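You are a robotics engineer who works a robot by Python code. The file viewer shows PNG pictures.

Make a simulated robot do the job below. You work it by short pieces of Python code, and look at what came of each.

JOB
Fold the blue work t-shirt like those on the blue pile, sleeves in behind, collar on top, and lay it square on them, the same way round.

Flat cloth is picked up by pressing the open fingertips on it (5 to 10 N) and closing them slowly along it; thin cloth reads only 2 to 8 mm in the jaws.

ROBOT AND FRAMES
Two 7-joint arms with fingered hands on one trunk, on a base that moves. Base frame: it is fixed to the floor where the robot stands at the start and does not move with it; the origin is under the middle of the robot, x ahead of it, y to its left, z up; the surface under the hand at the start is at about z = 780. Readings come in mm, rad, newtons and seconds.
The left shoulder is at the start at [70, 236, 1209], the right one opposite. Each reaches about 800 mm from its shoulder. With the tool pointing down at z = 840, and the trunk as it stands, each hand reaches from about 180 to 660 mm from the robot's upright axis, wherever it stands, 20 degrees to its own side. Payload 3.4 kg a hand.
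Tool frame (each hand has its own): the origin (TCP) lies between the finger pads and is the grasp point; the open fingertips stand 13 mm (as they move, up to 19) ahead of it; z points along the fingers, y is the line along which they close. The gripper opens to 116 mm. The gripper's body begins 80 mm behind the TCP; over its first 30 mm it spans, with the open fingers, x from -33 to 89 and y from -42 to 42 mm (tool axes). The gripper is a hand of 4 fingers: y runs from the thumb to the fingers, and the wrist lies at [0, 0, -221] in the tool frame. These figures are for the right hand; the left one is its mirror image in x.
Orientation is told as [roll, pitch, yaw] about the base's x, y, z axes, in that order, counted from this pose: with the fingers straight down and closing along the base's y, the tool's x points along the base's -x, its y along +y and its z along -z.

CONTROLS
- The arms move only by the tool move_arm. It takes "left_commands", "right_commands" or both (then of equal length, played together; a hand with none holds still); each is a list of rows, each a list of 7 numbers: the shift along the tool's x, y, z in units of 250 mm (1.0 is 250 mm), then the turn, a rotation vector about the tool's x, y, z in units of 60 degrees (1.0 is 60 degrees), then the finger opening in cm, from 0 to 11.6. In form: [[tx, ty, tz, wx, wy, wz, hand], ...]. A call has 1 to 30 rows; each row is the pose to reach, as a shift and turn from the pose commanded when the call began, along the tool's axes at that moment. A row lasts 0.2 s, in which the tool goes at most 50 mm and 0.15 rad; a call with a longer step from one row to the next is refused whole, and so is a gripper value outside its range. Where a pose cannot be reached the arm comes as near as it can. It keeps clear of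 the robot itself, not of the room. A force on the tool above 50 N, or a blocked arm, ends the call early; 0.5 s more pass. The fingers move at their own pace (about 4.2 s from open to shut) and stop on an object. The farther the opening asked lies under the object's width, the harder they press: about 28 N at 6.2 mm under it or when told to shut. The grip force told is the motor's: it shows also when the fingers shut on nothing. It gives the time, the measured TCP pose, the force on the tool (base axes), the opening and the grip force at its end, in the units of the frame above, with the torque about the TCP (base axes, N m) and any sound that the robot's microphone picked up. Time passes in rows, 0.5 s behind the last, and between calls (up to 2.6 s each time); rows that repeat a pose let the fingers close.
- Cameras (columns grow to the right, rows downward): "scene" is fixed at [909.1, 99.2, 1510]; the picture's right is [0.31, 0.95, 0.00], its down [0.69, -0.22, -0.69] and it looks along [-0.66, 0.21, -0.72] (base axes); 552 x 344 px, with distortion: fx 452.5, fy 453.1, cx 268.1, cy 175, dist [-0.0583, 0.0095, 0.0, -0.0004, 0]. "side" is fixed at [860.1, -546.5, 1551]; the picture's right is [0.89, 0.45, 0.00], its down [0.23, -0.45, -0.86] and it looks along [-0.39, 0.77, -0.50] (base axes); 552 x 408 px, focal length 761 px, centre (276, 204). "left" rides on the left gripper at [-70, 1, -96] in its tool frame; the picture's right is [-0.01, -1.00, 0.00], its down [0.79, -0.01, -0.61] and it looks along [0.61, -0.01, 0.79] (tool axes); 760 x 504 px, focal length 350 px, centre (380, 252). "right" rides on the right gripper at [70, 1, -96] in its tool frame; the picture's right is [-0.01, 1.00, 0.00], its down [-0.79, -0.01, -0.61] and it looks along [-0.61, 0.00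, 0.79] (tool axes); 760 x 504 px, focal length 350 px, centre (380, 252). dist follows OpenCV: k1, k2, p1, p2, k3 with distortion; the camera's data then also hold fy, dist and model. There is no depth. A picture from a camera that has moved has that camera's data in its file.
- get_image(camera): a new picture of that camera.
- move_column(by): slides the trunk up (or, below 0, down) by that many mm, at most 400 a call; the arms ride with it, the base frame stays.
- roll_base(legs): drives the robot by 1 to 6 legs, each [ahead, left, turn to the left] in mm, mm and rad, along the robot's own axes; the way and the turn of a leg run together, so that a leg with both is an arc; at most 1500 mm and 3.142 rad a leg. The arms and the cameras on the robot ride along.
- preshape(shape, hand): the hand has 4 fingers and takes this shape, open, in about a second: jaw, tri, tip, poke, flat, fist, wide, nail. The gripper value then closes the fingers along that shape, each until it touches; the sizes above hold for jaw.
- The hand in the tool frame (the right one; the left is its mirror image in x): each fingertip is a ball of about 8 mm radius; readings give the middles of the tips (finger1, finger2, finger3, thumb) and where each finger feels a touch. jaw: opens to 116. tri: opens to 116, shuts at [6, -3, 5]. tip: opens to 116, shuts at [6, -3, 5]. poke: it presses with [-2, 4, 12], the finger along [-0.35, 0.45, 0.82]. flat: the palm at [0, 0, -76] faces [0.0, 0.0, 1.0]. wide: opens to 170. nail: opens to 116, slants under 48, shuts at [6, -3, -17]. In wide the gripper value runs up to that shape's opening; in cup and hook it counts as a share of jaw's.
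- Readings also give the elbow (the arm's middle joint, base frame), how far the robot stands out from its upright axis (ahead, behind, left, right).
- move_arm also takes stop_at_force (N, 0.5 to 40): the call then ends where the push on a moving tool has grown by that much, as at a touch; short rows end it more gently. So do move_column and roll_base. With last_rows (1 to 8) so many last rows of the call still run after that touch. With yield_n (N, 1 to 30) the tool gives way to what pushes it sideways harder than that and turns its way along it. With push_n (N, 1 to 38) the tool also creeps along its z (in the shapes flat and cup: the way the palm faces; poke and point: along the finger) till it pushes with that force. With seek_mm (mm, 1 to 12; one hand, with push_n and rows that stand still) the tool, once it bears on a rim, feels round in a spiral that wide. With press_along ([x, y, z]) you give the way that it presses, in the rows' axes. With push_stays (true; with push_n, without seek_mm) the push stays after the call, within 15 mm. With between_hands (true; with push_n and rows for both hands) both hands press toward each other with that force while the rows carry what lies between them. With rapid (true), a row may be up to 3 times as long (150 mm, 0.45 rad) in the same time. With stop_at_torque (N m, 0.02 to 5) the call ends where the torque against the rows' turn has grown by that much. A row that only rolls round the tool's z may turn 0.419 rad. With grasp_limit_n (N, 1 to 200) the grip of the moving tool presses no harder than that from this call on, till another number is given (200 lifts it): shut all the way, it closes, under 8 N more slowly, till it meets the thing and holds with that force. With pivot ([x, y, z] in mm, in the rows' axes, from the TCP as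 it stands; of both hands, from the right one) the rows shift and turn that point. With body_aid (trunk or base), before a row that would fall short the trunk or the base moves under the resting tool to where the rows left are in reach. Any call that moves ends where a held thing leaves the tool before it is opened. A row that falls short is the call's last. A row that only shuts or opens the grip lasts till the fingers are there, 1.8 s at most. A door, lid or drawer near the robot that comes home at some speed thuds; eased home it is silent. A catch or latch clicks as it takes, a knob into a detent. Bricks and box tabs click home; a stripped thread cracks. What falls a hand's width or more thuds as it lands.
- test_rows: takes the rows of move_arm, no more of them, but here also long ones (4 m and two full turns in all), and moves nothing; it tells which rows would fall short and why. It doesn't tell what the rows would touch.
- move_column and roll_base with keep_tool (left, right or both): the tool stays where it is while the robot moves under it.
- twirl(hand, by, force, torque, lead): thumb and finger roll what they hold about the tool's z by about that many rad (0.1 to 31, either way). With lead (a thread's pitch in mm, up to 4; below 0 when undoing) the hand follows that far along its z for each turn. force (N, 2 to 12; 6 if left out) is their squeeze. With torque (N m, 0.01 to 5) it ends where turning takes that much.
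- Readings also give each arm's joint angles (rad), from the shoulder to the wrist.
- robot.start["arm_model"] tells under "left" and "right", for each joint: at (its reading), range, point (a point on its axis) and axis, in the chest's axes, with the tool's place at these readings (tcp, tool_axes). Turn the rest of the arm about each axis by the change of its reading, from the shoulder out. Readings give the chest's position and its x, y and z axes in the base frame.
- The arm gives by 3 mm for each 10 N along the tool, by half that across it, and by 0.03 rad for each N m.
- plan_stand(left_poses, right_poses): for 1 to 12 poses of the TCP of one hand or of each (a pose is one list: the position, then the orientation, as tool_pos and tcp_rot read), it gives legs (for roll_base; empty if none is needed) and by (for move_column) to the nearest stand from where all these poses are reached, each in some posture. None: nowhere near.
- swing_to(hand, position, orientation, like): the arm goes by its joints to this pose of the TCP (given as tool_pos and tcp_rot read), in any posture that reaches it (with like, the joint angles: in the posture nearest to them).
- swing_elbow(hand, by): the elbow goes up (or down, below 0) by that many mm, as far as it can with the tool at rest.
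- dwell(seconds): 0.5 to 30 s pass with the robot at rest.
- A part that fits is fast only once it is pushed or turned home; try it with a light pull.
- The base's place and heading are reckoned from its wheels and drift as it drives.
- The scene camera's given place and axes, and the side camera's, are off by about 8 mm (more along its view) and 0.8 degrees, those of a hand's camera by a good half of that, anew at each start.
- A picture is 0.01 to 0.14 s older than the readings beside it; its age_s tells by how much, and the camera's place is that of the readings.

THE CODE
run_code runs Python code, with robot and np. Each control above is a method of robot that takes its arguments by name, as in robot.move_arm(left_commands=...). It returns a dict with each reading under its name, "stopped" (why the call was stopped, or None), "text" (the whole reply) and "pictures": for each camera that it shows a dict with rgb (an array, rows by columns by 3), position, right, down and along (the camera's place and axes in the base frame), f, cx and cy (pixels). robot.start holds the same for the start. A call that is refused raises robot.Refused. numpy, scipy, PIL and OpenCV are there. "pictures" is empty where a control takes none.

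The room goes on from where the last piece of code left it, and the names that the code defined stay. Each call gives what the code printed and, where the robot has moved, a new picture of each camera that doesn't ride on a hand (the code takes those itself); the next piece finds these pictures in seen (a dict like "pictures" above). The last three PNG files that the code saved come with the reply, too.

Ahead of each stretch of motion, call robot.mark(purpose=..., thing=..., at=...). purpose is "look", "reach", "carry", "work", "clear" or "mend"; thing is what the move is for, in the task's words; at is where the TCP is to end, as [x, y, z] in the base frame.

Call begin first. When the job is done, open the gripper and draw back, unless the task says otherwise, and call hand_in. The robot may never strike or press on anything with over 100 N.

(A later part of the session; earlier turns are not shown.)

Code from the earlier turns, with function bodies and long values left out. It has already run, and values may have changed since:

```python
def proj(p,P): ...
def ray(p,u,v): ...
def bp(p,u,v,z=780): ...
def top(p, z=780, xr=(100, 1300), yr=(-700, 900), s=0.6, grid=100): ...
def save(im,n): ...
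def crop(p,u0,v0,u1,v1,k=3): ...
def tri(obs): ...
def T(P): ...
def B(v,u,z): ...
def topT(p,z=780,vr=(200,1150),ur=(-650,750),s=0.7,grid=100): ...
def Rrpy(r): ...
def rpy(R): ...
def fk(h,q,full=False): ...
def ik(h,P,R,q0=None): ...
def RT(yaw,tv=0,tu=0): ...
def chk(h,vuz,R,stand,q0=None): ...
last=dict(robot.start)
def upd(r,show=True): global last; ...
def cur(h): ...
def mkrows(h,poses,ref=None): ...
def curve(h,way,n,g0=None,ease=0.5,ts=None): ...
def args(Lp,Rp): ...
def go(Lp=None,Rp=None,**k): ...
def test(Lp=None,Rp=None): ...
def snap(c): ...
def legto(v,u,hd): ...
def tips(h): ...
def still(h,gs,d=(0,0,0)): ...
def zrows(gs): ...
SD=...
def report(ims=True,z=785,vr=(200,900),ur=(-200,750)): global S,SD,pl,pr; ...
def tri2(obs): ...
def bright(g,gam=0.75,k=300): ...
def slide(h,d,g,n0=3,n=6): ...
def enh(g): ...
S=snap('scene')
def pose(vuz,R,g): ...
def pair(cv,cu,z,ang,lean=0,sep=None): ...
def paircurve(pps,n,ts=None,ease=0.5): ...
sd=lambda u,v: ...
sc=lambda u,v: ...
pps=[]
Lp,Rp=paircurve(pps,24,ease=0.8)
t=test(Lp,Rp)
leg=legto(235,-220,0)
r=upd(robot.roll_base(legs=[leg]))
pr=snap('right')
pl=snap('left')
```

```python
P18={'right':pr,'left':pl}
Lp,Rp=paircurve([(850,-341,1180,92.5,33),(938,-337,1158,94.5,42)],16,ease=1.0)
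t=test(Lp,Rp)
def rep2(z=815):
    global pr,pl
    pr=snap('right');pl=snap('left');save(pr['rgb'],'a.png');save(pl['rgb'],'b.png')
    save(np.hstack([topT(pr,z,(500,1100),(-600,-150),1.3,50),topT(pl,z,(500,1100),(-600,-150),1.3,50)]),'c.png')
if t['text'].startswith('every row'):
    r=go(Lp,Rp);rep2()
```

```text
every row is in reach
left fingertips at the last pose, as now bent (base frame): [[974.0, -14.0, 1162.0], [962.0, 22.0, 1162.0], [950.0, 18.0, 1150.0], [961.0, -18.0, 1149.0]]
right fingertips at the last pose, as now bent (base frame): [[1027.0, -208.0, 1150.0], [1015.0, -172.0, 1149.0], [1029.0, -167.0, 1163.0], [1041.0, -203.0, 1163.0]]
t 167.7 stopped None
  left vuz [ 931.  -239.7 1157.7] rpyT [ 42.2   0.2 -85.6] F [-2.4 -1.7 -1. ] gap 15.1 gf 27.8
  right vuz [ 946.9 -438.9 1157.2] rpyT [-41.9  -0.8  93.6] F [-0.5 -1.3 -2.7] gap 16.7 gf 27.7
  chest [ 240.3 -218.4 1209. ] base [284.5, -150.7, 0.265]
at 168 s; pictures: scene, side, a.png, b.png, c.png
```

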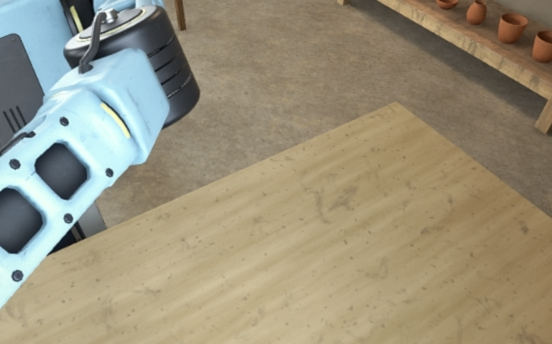

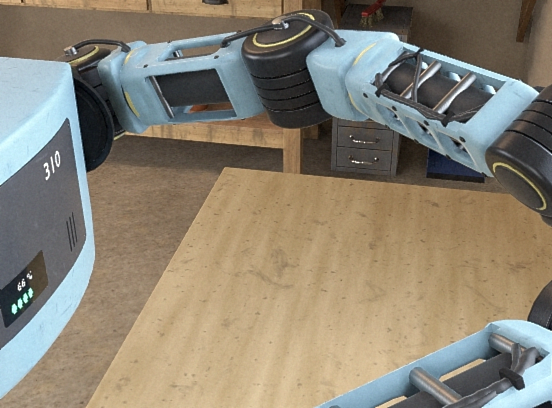

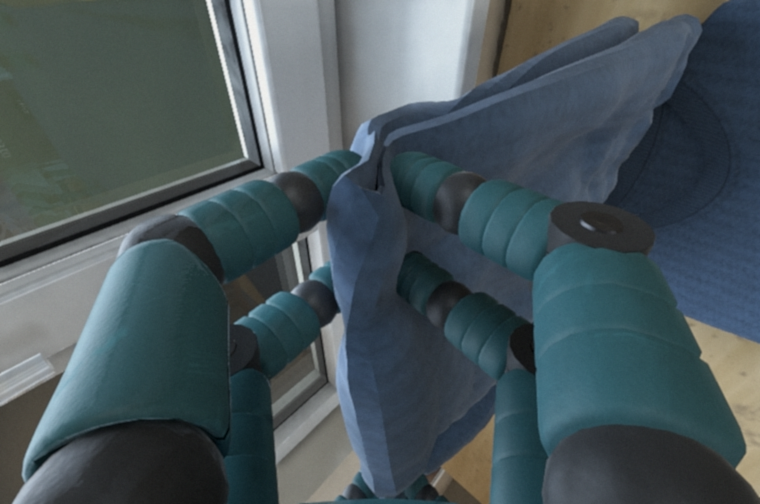

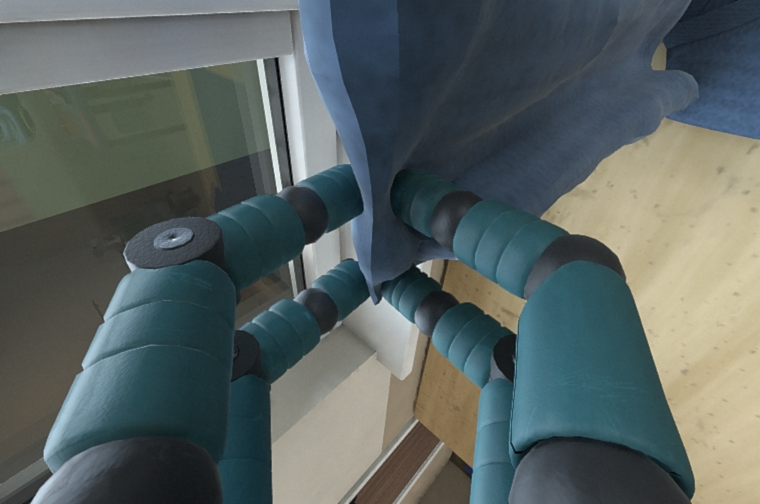

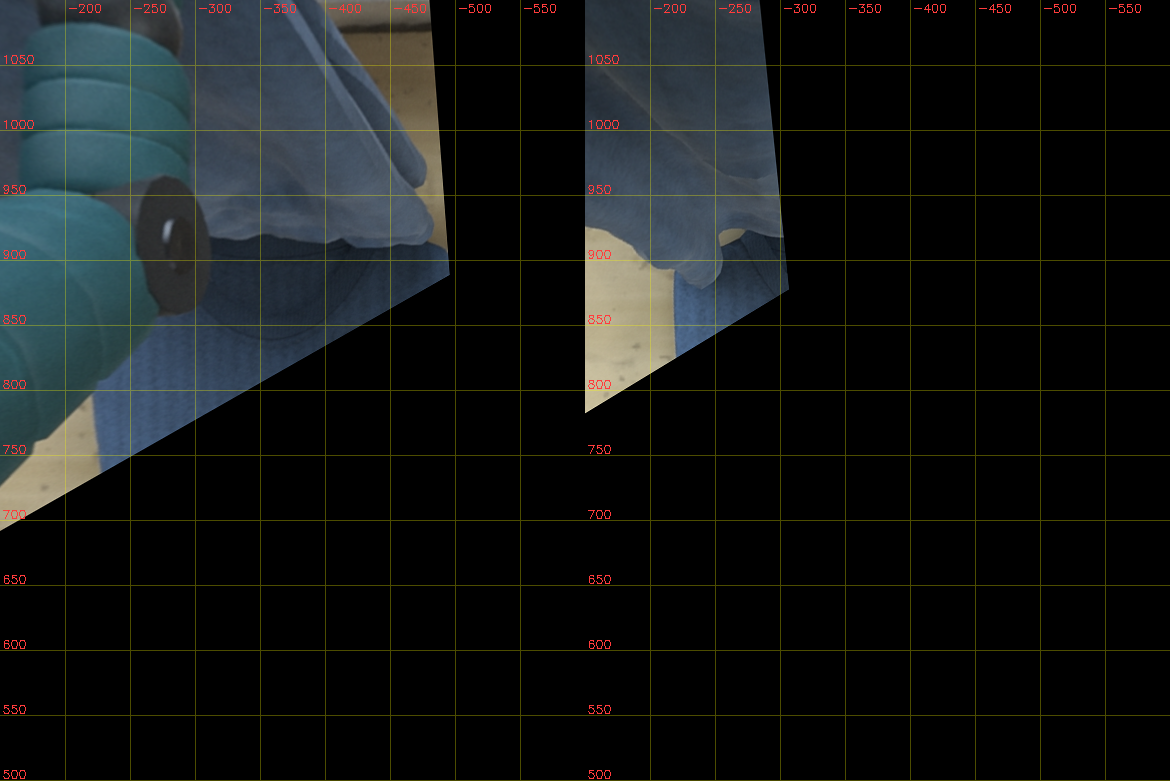

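```python
P19={'right':pr,'left':pl}
def uc(v): return -364+(v-610)*29/358
path=[(962,1150,45),(964,1136,45),(920,1124,45),(868,1096,46),(785,1018,47)]
Lp,Rp=paircurve([(v,uc(v),z,94.5,l) for v,z,l in path],20,ease=0.3)
t=test(Lp,Rp)
if t['text'].startswith('every row'):
    r=go(Lp,Rp);rep2()
```

```text
every row is in reach
left fingertips at the last pose, as now bent (base frame): [[827.0, -63.0, 1023.0], [815.0, -28.0, 1023.0], [804.0, -31.0, 1010.0], [815.0, -67.0, 1010.0]]
right fingertips at the last pose, as now bent (base frame): [[882.0, -257.0, 1011.0], [870.0, -221.0, 1010.0], [883.0, -216.0, 1024.0], [895.0, -253.0, 1024.0]]
t 172.8 stopped None
  left vuz [ 776.5 -250.3 1018. ] rpyT [ 46.6   0.1 -85.6] F [-2.4 -1.7 -0.7] gap 15.0 gf 28.1
  right vuz [ 792.5 -450.  1018.1] rpyT [-47.   -0.9  94. ] F [ 0.2 -1.4 -2.8] gap 16.7 gf 28.1
  chest [ 239.1 -218.7 1210.2] base [284.5, -150.7, 0.265]
at 173 s; pictures: scene, side, a.png, b.png, c.png
```

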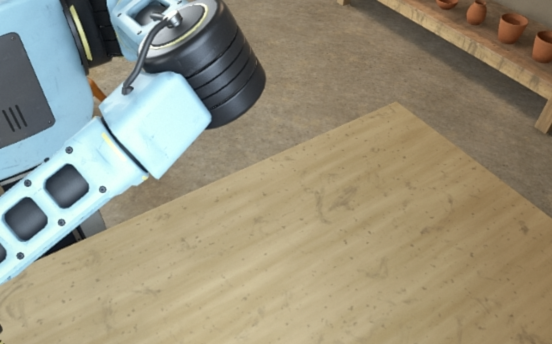

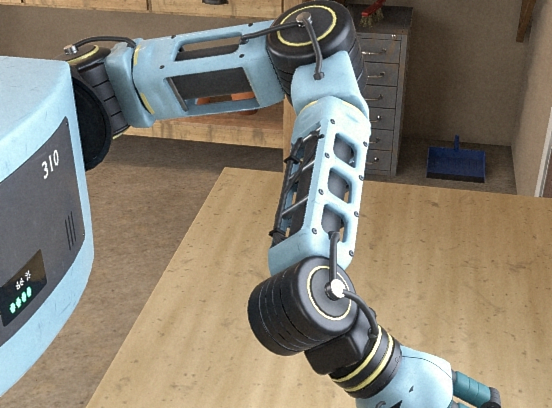

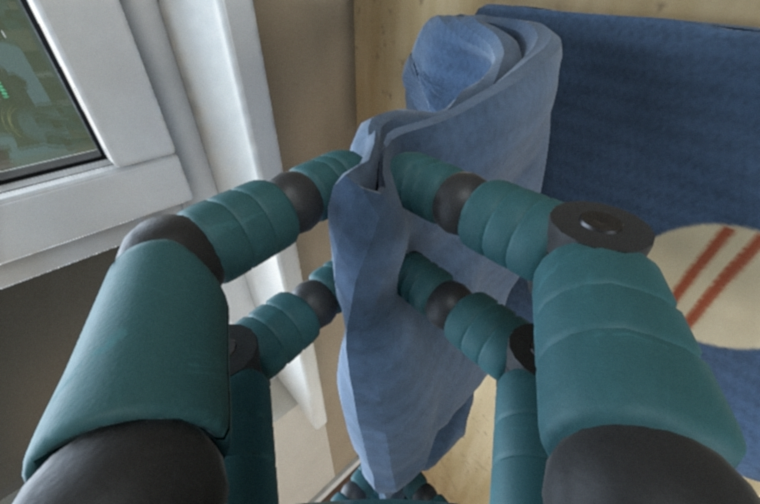

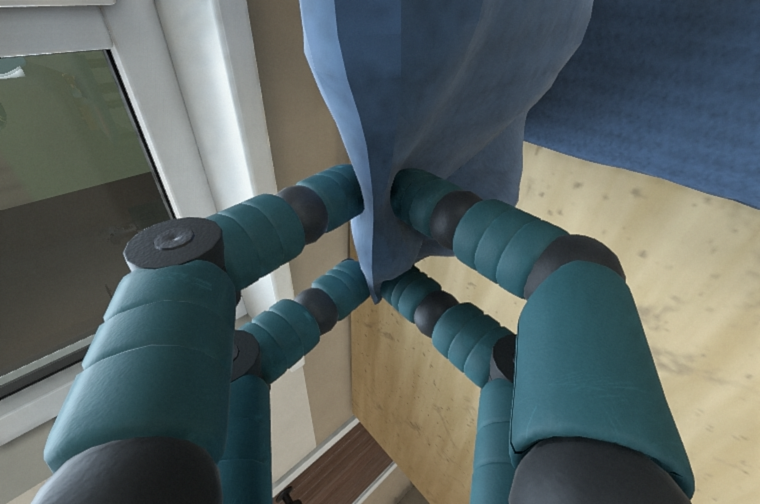

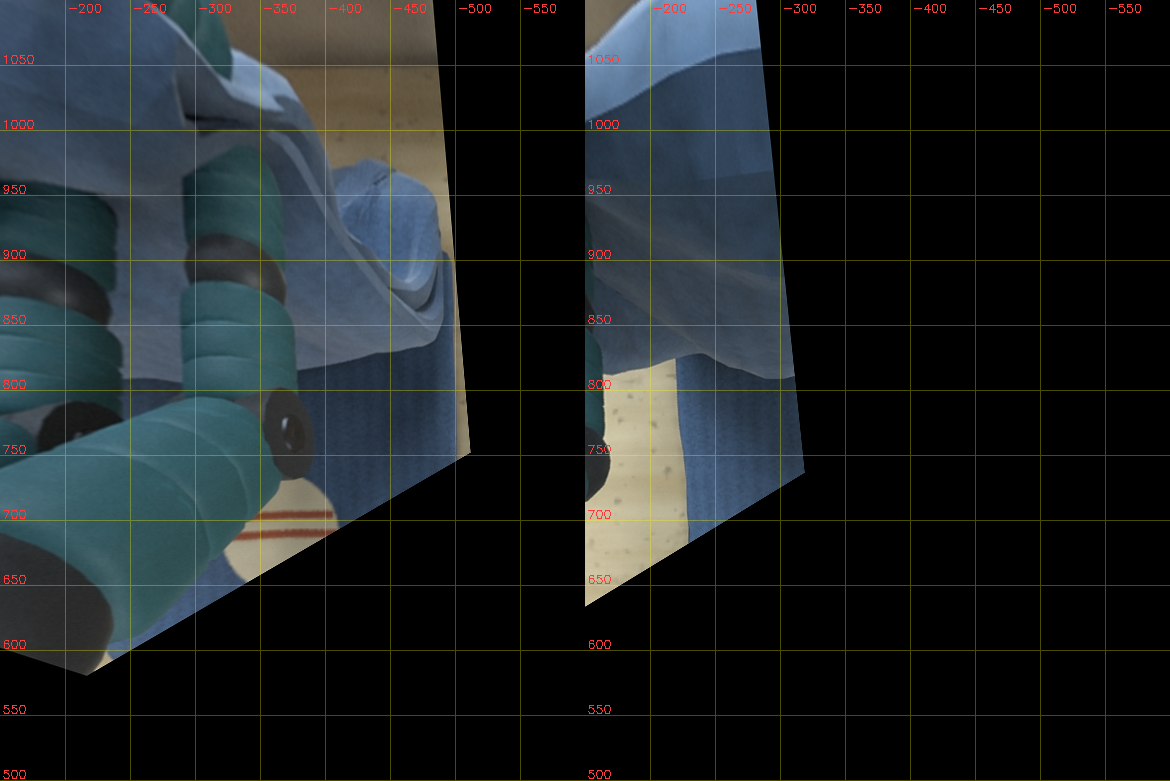

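```python
P20={'right':pr,'left':pl}
path=[(705,925,46),(650,872,44),(616,850,42)]
Lp,Rp=paircurve([(v,uc(v)-2,z,94.5,l) for v,z,l in path],16,ease=0.5)
t=test(Lp,Rp)
if t['text'].startswith('every row'):
    r=go(Lp,Rp);rep2(825)
```

```text
every row is in reach
left fingertips at the last pose, as now bent (base frame): [[671.0, -121.0, 854.0], [658.0, -86.0, 853.0], [646.0, -90.0, 842.0], [657.0, -125.0, 842.0]]
right fingertips at the last pose, as now bent (base frame): [[722.0, -314.0, 843.0], [710.0, -278.0, 842.0], [725.0, -274.0, 855.0], [736.0, -310.0, 855.0]]
t 176.9 stopped None
  left vuz [ 608.9 -266.9  849.7] rpyT [ 42.4  -0.2 -85.1] F [-1.4 -1.3 -0.4] gap 14.9 gf 28.1
  right vuz [ 623.9 -465.7  849.5] rpyT [-42.1  -0.4  93.7] F [ 1.  -1.6 -1.9] gap 16.7 gf 28.0
  chest [ 238.2 -219.  1209. ] base [284.6, -150.7, 0.265]
at 177 s; pictures: scene, side, a.png, b.png, c.png
```

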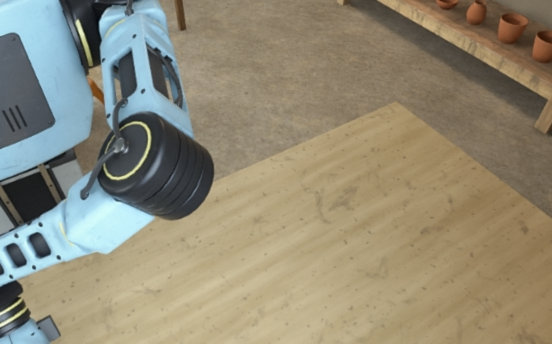

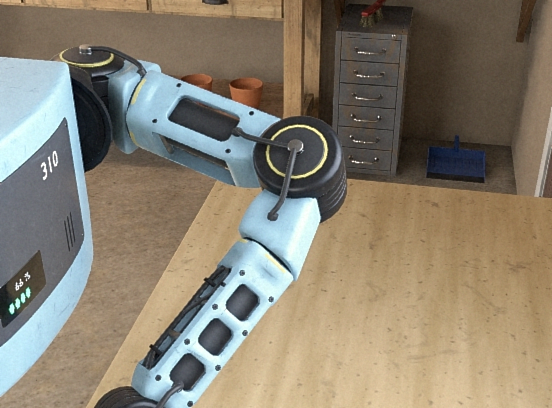

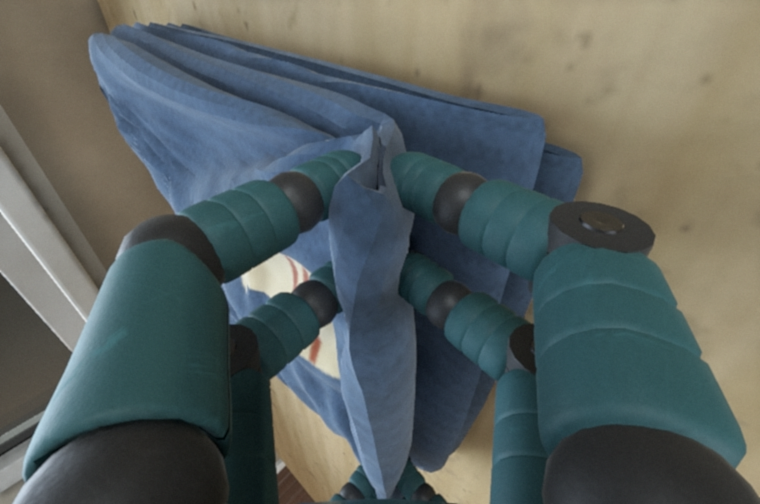

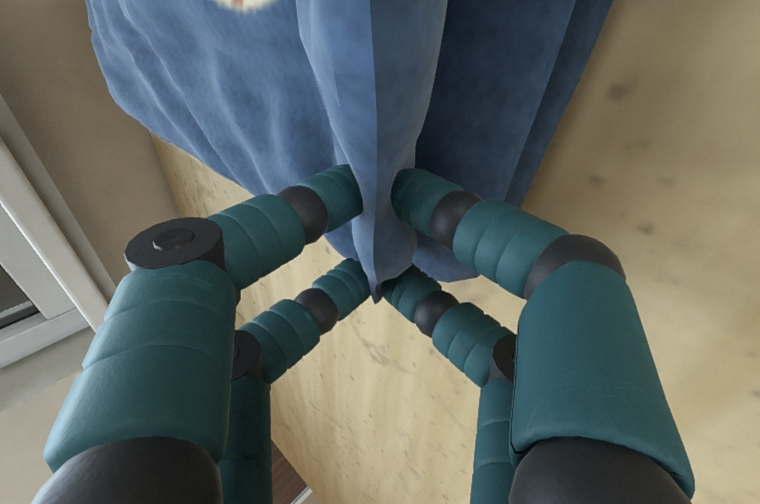

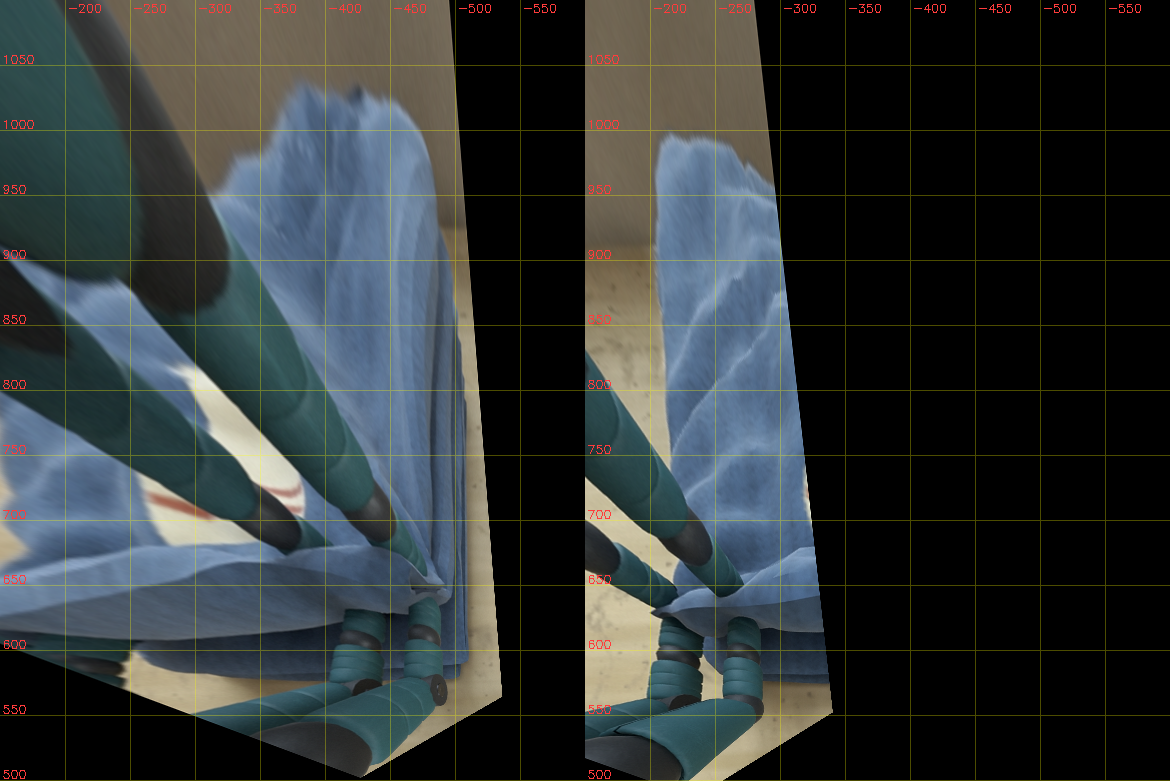

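```python
P21={'right':pr,'left':pl}
Lp,Rp=paircurve([(607,-368,846,93.5,42)],4,ease=0.5)
r=go(Lp,Rp)
robot.mark(purpose='clear',thing='folded blue t-shirt on the pile',at=B(560,-468,960).tolist())
w=[(pair(607,-368,846,93.5,42),1.2),(pair(617,-367,857,93.5,42),5.0),(pair(566,-370,860,93.5,40),5.6),(pair(545,-370,930,92,28),7.0)]
ts=[0,.08,.42,.72,1]
Lp=curve('left',[(x[0][0],x[0][1],g) for x,g in w],22,g0=0.8,ts=ts,ease=0.1)
Rp=curve('right',[(x[1][0],x[1][1],g) for x,g in w],22,g0=0.8,ts=ts,ease=0.1)
t=test(Lp,Rp)
if t['text'].startswith('every row'):
    r=go(Lp,Rp);rep2(835)
```

```text
t 180.7 stopped None
  left vuz [ 601.  -268.5  845.9] rpyT [ 42.1  -0.1 -86.6] F [-1.1 -1.5 -0.3] gap 14.9 gf 28.3
  right vuz [ 613.5 -468.2  845.8] rpyT [-42.   -0.7  92.9] F [ 1.  -1.1 -2. ] gap 16.7 gf 27.8
  chest [ 238.1 -219.  1209. ] base [284.6, -150.7, 0.265]
right hand would fall short: row 13, 14, 15, 16, 17, 18, 19, 20, 21, 22 (row 13: joint 4 at its end (1 is at the shoulder); short by 4.0 mm and 0.0 rad; the last pose is in reach with the trunk moved by 150.0 mm; with body_aid the robot looks for a place from which the rows are in reach)
left fingertips at the last pose, as now bent (base frame): [[606.0, -141.0, 932.0], [595.0, -105.0, 932.0], [580.0, -109.0, 924.0], [589.0, -145.0, 924.0]]
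right fingertips at the last pose, as now bent (base frame): [[648.0, -338.0, 925.0], [637.0, -301.0, 924.0], [655.0, -296.0, 933.0], [664.0, -333.0, 933.0]]
at 181 s; pictures: scene, side
```

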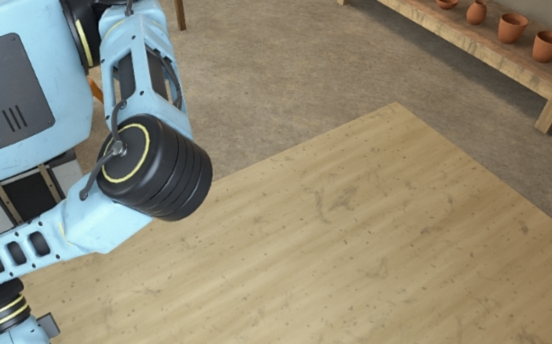

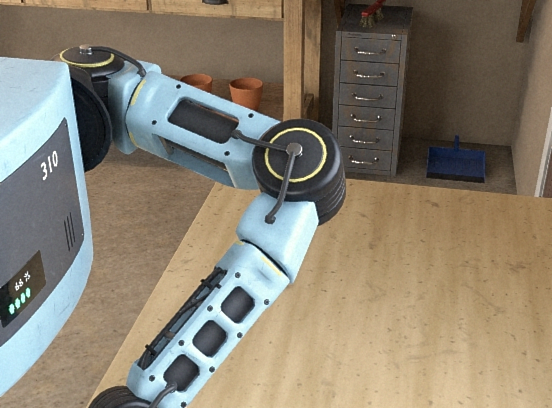

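```python
print('t',last['t'],T(last['left_tool_pos']),T(last['right_tool_pos']),last['left_finger_gap'],last['right_finger_gap'])
robot.mark(purpose='clear',thing='folded blue t-shirt on the pile',at=B(600,-470,975).tolist())
w=[(pair(607,-368,846,93.5,42),1.2),(pair(617,-367,857,93.5,42),5.0),(pair(568,-370,861,93.5,31),5.6),(pair(568,-370,897,92,14),6.4),(pair(600,-370,975,90,0),8.0)]
ts=[0,.07,.36,.62,.78,1]
Lp=curve('left',[(x[0][0],x[0][1],g) for x,g in w],26,g0=0.8,ts=ts,ease=0.1)
Rp=curve('right',[(x[1][0],x[1][1],g) for x,g in w],26,g0=0.8,ts=ts,ease=0.1)
t=test(Lp,Rp)
if t['text'].startswith('every row'):
    r=go(Lp,Rp);rep2(835)
```

```text
t 180.7 [ 601.01 -268.53  845.9 ] [ 613.51 -468.22  845.8 ] 14.9 16.7
right hand would fall short: row 14, 15, 16, 17, 18, 19, 20, 21, 22, 23, 24 (row 14: joint 4 at its end (1 is at the shoulder); short by 12.0 mm and 0.035 rad; another posture of the arm reaches the last pose; with body_aid the robot looks for a place from which the rows are in reach)
left fingertips at the last pose, as now bent (base frame): [[663.0, -127.0, 973.0], [652.0, -90.0, 973.0], [636.0, -94.0, 973.0], [644.0, -131.0, 974.0]]
right fingertips at the last pose, as now bent (base frame): [[696.0, -325.0, 974.0], [686.0, -288.0, 973.0], [705.0, -284.0, 972.0], [714.0, -321.0, 973.0]]
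at 181 s; pictures: scene, side
```

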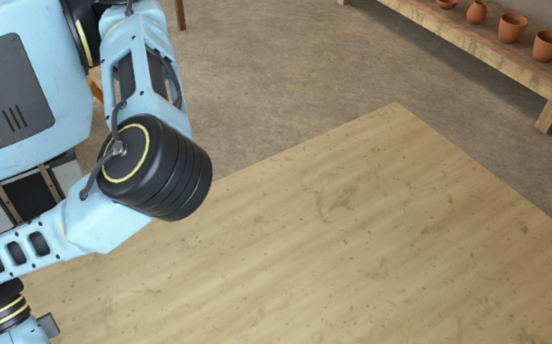

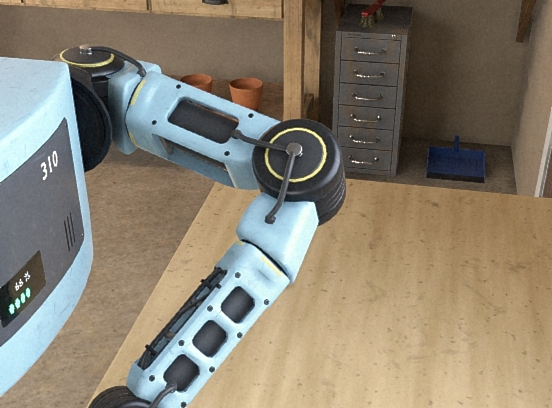

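```python
print('t',last['t'],T(last['left_tool_pos']),T(last['right_tool_pos']),last['left_finger_gap'],last['right_finger_gap'])
robot.mark(purpose='clear',thing='folded blue t-shirt on the pile',at=B(505,-468,857).tolist())
w=[(pair(607,-368,846,93.5,42),1.2),(pair(617,-367,857,93.5,42),5.0)]
Lp=curve('left',[(x[0][0],x[0][1],g) for x,g in w],10,g0=0.8,ts=[0,.2,1],ease=0)
Rp=curve('right',[(x[1][0],x[1][1],g) for x,g in w],10,g0=0.8,ts=[0,.2,1],ease=0)
t=test(Lp,Rp)
if t['text'].startswith('every row'):
    r=go(Lp,Rp)
    r=upd(robot.roll_base(legs=[[-120,0,0]]))
    rep2(835)
```

```text
t 180.7 [ 601.01 -268.53  845.9 ] [ 613.51 -468.22  845.8 ] 14.9 16.7
every row is in reach
left fingertips at the last pose, as now bent (base frame): [[672.0, -121.0, 861.0], [660.0, -85.0, 861.0], [648.0, -89.0, 849.0], [658.0, -125.0, 849.0]]
right fingertips at the last pose, as now bent (base frame): [[721.0, -316.0, 851.0], [710.0, -279.0, 850.0], [725.0, -275.0, 862.0], [735.0, -311.0, 863.0]]
t 183.8 stopped None
  left vuz [ 610.3 -266.4  857. ] rpyT [ 41.6   0.2 -86.6] F [-2.  -1.4 -0.6] gap 49.0 gf 0.1
  right vuz [ 623.  -466.7  857.2] rpyT [-41.9  -0.7  92.4] F [-0.1 -1.5 -2.3] gap 48.8 gf 0.0
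  chest [ 238. -219. 1209.] base [284.6, -150.7, 0.265]
t 185.8 stopped None
  left vuz [ 491.6 -267.7  856.6] rpyT [ 41.8   0.  -86.6] F [-2.2 -1.6 -0.5] gap 49.0 gf 0.0
  right vuz [ 504.2 -467.4  856.9] rpyT [-41.8  -0.7  92.5] F [-0.1 -1.6 -2. ] gap 48.8 gf 0.1
  chest [ 119.1 -219.9 1209. ] base [168.1, -181.3, 0.261]
at 186 s; pictures: scene, side, a.png, b.png, c.png
```

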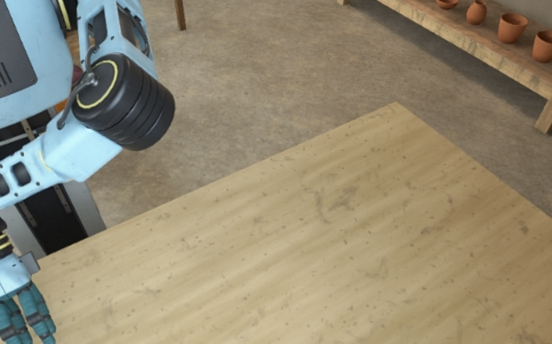

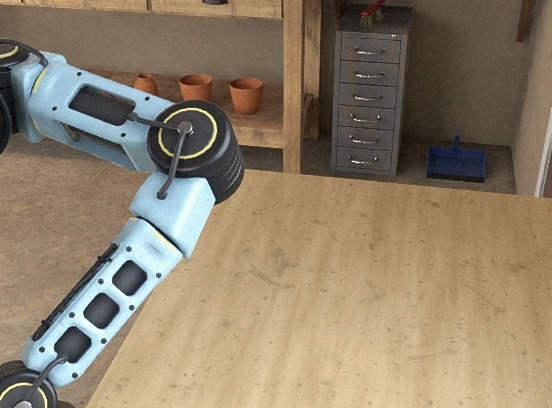

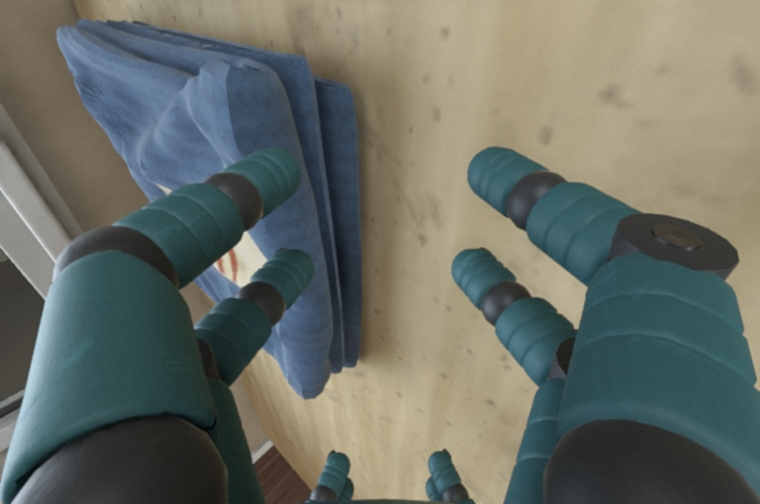

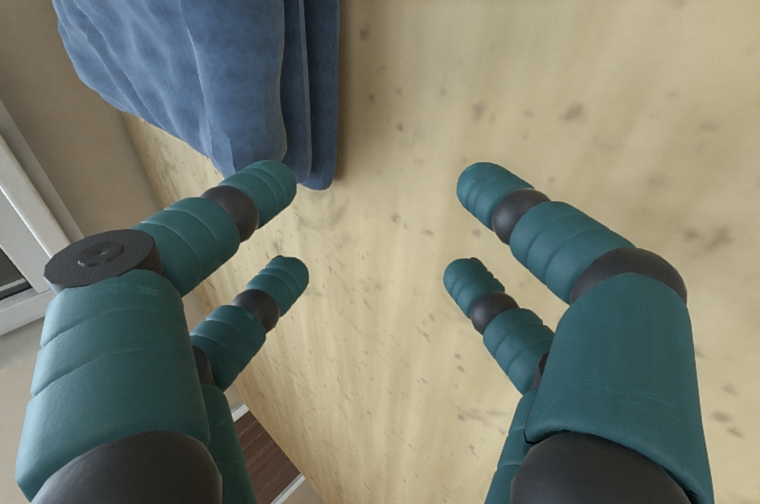

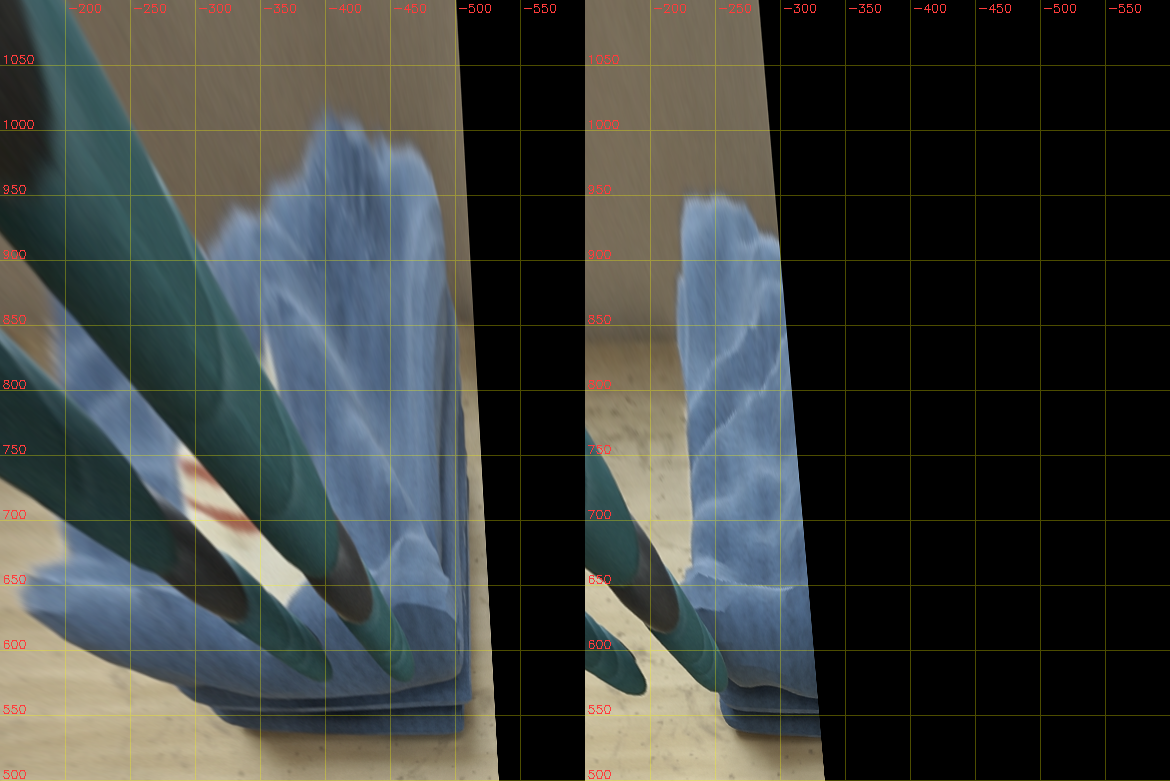

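```python
P22={'right':pr,'left':pl}
robot.mark(purpose='look',thing='folded blue t-shirt on the pile',at=B(640,-364,1060).tolist())
Lp=curve('left',[((490,-200,900),RT(-87,28),7.5),((500,-80,980),RT(-90,5),11.0)],18)
Rp=curve('right',[((545,-440,945),RT(60,22),7.5),((640,-364,1060),RT(0,0),11.6)],18)
t=test(Lp,Rp)
if t['text'].startswith('every row'):
    r=go(Lp,Rp)
    pr=snap('right');save(pr['rgb'],'a.png')
    save(np.hstack([topT(pr,840,(520,1020),(-560,-170),1.5,50),topT(pr,810,(520,1020),(-560,-170),1.5,50)]),'b.png')
```

```text
every row is in reach
left fingertips at the last pose, as now bent (base frame): [[541.0, 38.0, 978.0], [532.0, 74.0, 978.0], [468.0, 58.0, 972.0], [478.0, 21.0, 972.0]]
right fingertips at the last pose, as now bent (base frame): [[684.0, -165.0, 1055.0], [721.0, -156.0, 1055.0], [737.0, -220.0, 1055.0], [701.0, -228.0, 1055.0]]
t 190.6 stopped None
  left vuz [500.1 -80.3 979.4] rpyT [  5.   -0.1 -89.8] F [-0.3 -0.7  0.4] gap 111.1 gf 0.1
  right vuz [ 640.  -364.8 1059.9] rpyT [-0.2  0.   0.3] F [-0.3 -0.4 -0.4] gap 116.0 gf 0.0
  chest [ 119.7 -218.1 1209.1] base [168.1, -181.3, 0.261]
at 191 s; pictures: scene, side, a.png, b.png
```

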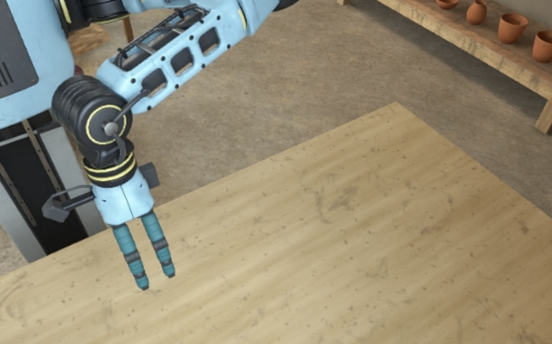

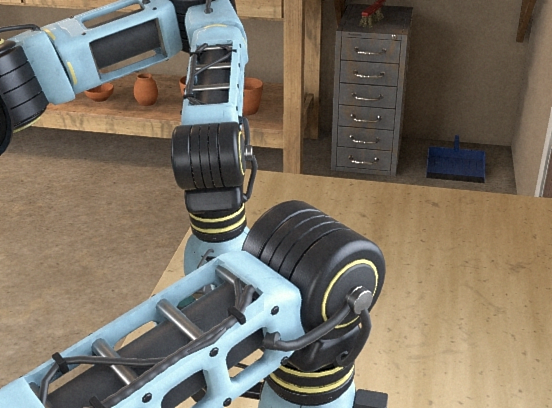

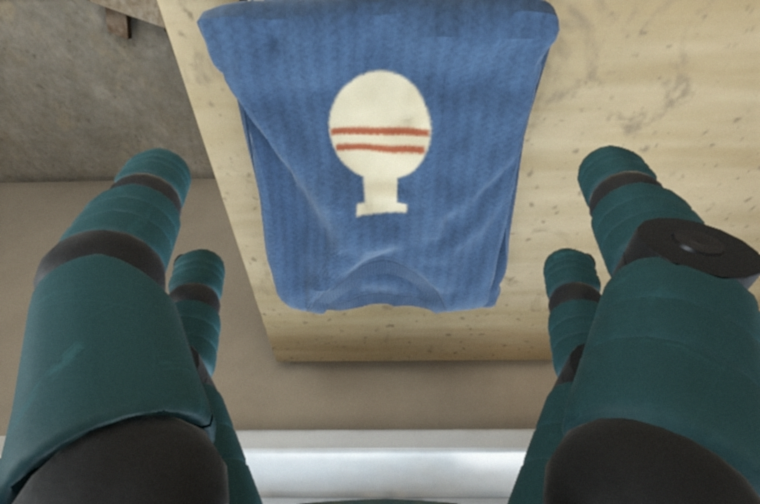

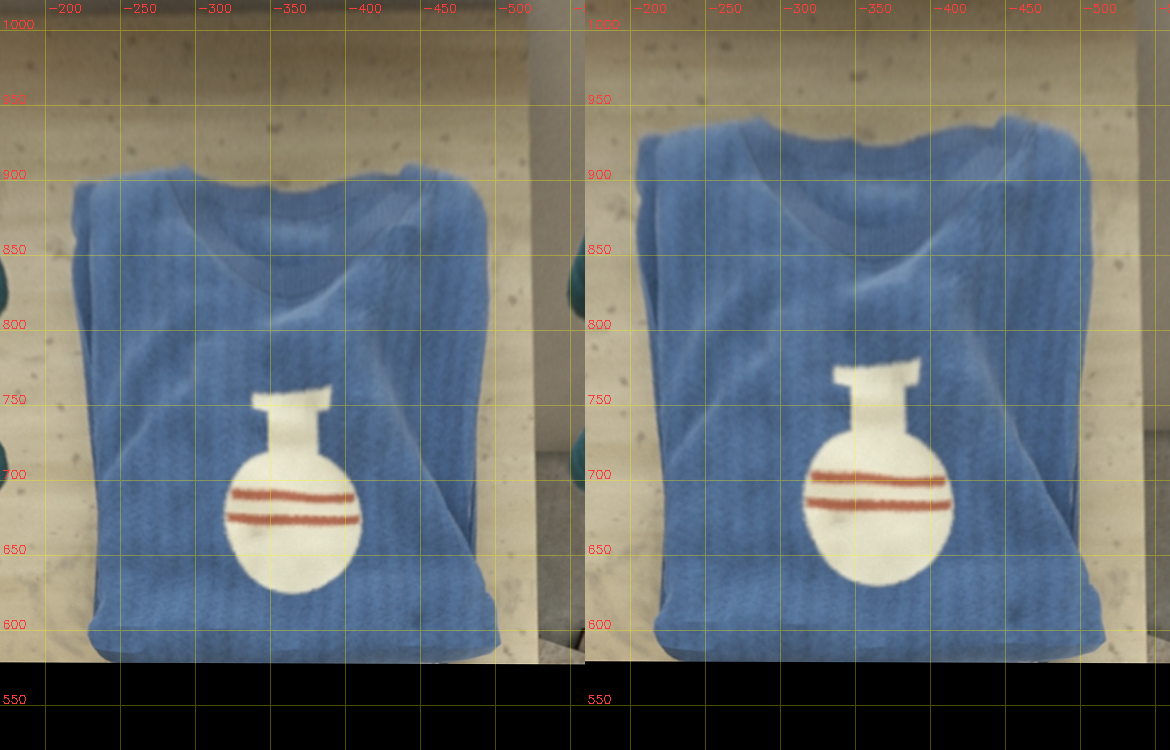

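```python
PA=pr;PB=P22['right'];PC=P22['left']
save(enh(crop(PB,40,0,380,420,2.4)),'a.png');save(enh(crop(PC,40,0,380,220,3)),'b.png');save(enh(crop(PA,180,0,580,330,2.6)),'c.png')
for z in (830,840,850,860,870):
    print(z,'B',[T(bp(PB,u,v,z))[:2].round() for u,v in [(212,60),(228,68),(310,397),(60,28),(232,262)]],'C',[T(bp(PC,u,v,z))[:2].round() for u,v in [(225,175),(205,130),(185,0)]])
    print(z,'A',[T(bp(PA,u,v,z))[:2].round() for u,v in [(200,22),(557,18),(300,308),(332,131),(430,133)]])
```

```text
830 B [array([ 649., -499.]), array([ 634., -497.]), array([ 624., -174.]), array([ 967., -484.]), array([ 717., -314.])] C [array([ 659., -220.]), array([ 672., -248.]), array([ 654., -321.])]
830 A [array([ 592., -505.]), array([ 590., -228.]), array([ 912., -472.]), array([ 677., -409.]), array([ 679., -318.])]
840 B [array([ 628., -503.]), array([ 614., -502.]), array([ 606., -212.]), array([ 913., -490.]), array([ 689., -338.])] C [array([ 636., -232.]), array([ 648., -257.]), array([ 632., -323.])]
840 A [array([ 591., -501.]), array([ 590., -232.]), array([ 901., -469.]), array([ 674., -408.]), array([ 676., -320.])]
850 B [array([ 607., -507.]), array([ 594., -506.]), array([ 587., -249.]), array([ 859., -496.]), array([ 661., -361.])] C [array([ 613., -244.]), array([ 624., -267.]), array([ 609., -325.])]
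850 A [array([ 591., -497.]), array([ 589., -236.]), array([ 891., -466.]), array([ 670., -407.]), array([ 672., -321.])]
860 B [array([ 585., -511.]), array([ 575., -510.]), array([ 568., -287.]), array([ 805., -501.]), array([ 632., -384.])] C [array([ 590., -257.]), array([ 600., -276.]), array([ 587., -327.])]
860 A [array([ 590., -492.]), array([ 589., -240.]), array([ 880., -462.]), array([ 667., -405.]), array([ 669., -323.])]
870 B [array([ 564., -516.]), array([ 555., -515.]), array([ 550., -325.]), array([ 751., -507.]), array([ 604., -407.])] C [array([ 567., -269.]), array([ 575., -286.]), array([ 565., -329.])]
870 A [array([ 589., -488.]), array([ 588., -244.]), array([ 870., -459.]), array([ 664., -404.]), array([ 666., -324.])]
at 191 s; pictures: a.png, b.png, c.png
```

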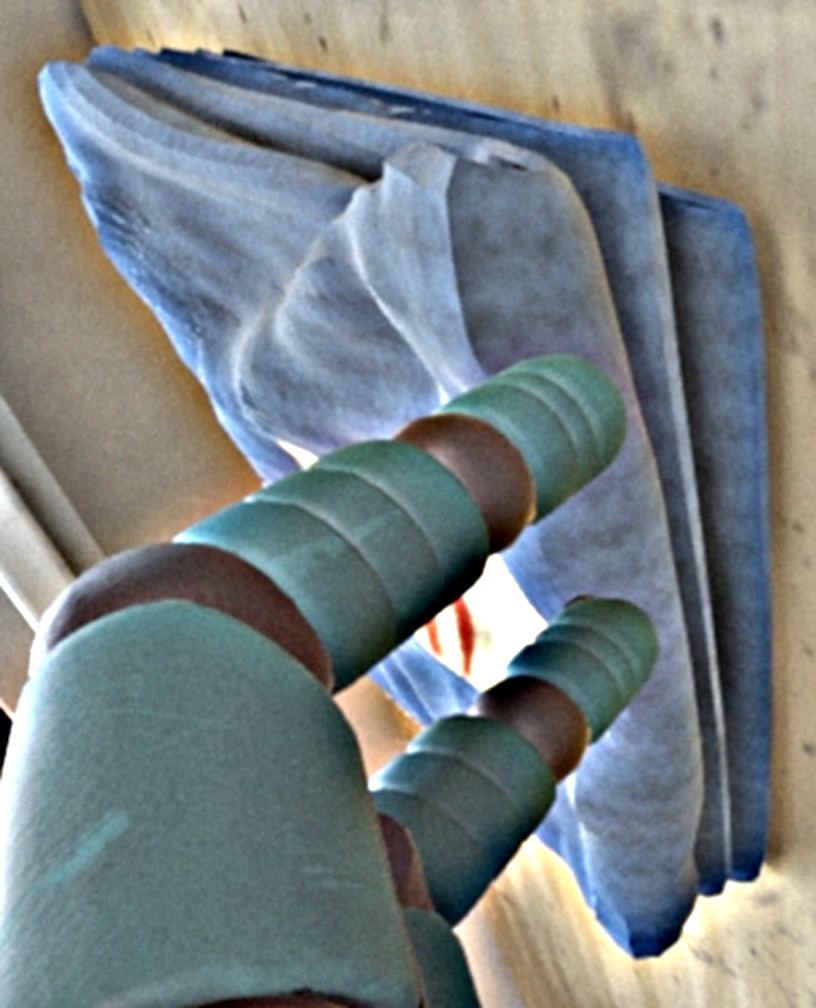

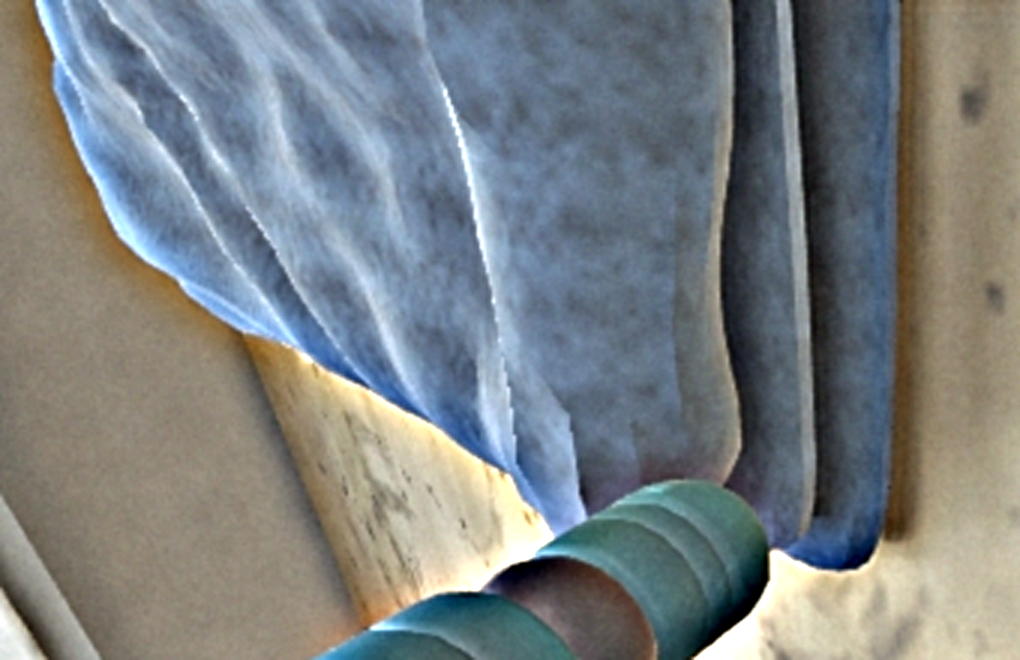

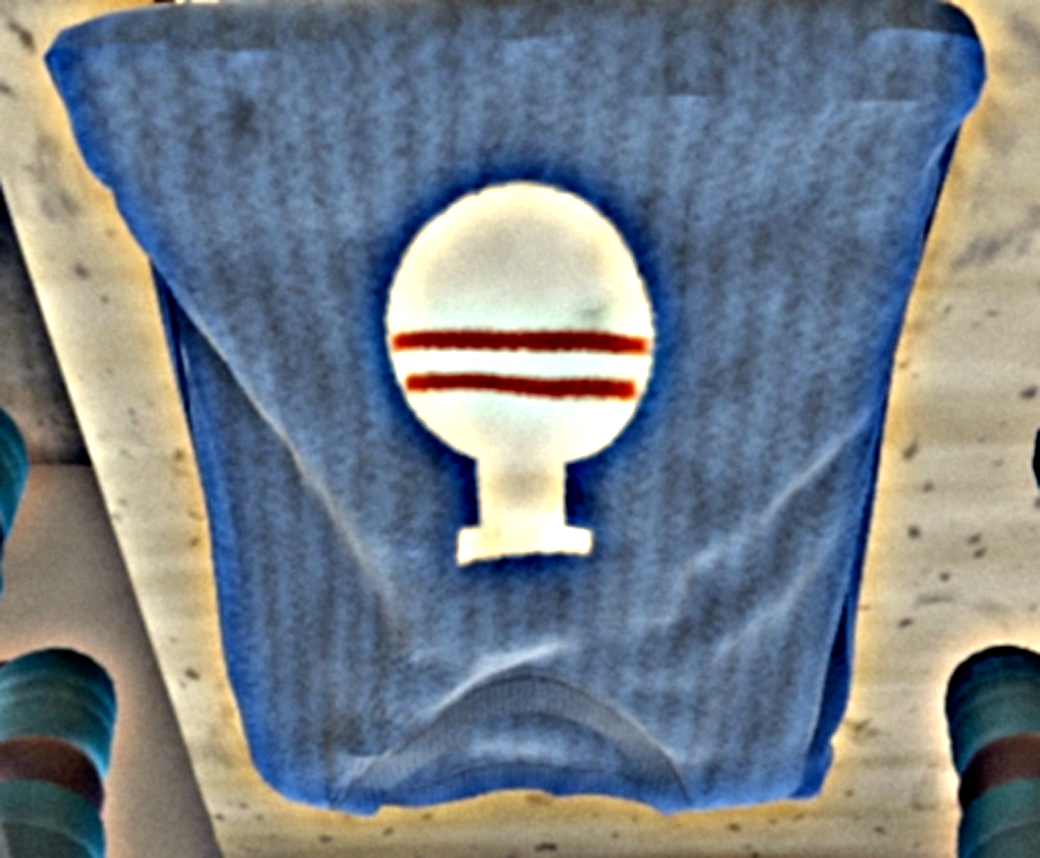

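```python
robot.mark(purpose='clear',thing='hands away from the blue pile',at=B(480,-370,1040).tolist())
Rp=curve('right',[((480,-370,1040),RT(0,0),11.6)],7)
t=test(None,Rp)
if t['text'].startswith('every row'):
    r=go(None,Rp)
    pr=snap('right');save(pr['rgb'],'a.png')
    save(topT(pr,838,(520,1020),(-560,-170),1.5,50),'b.png')
```

```text
every row is in reach
right fingertips at the last pose, as now bent (base frame): [[522.0, -177.0, 1035.0], [559.0, -168.0, 1035.0], [591.0, -296.0, 1035.0], [556.0, -305.0, 1035.0]]
t 192.4 stopped None
  left vuz [500.1 -80.4 979.8] rpyT [  5.   -0.1 -89.8] F [-0.3 -0.1  0.2] gap 111.1 gf 0.1
  right vuz [ 480.1 -369.6 1039.8] rpyT [ 0.2 -0.4 -0.2] F [-0.  -0.4  0.4] gap 116.0 gf 0.0
  chest [ 118.9 -218.2 1208. ] base [168.1, -181.3, 0.261]
at 192 s; pictures: scene, side, a.png, b.png
```

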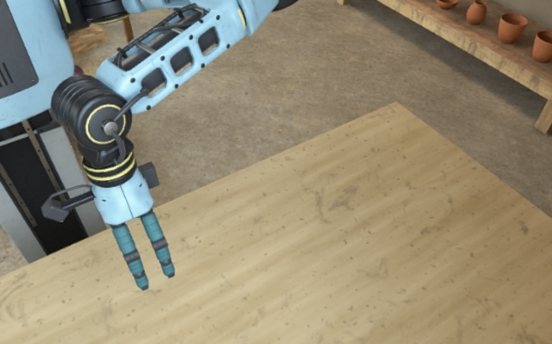

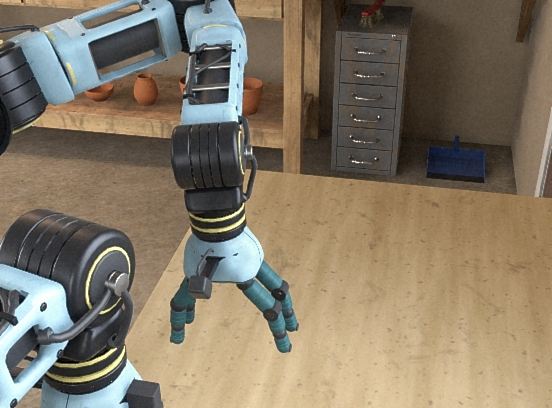

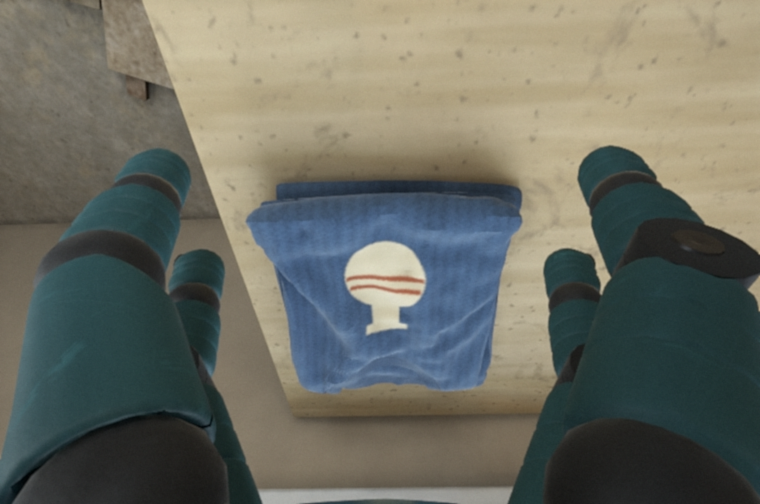

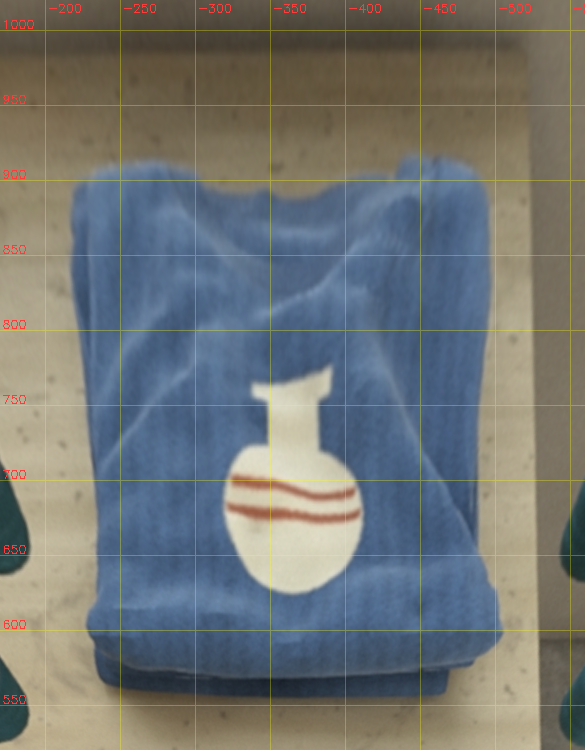

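Request:
hand_in()

```text
Handed in.
```

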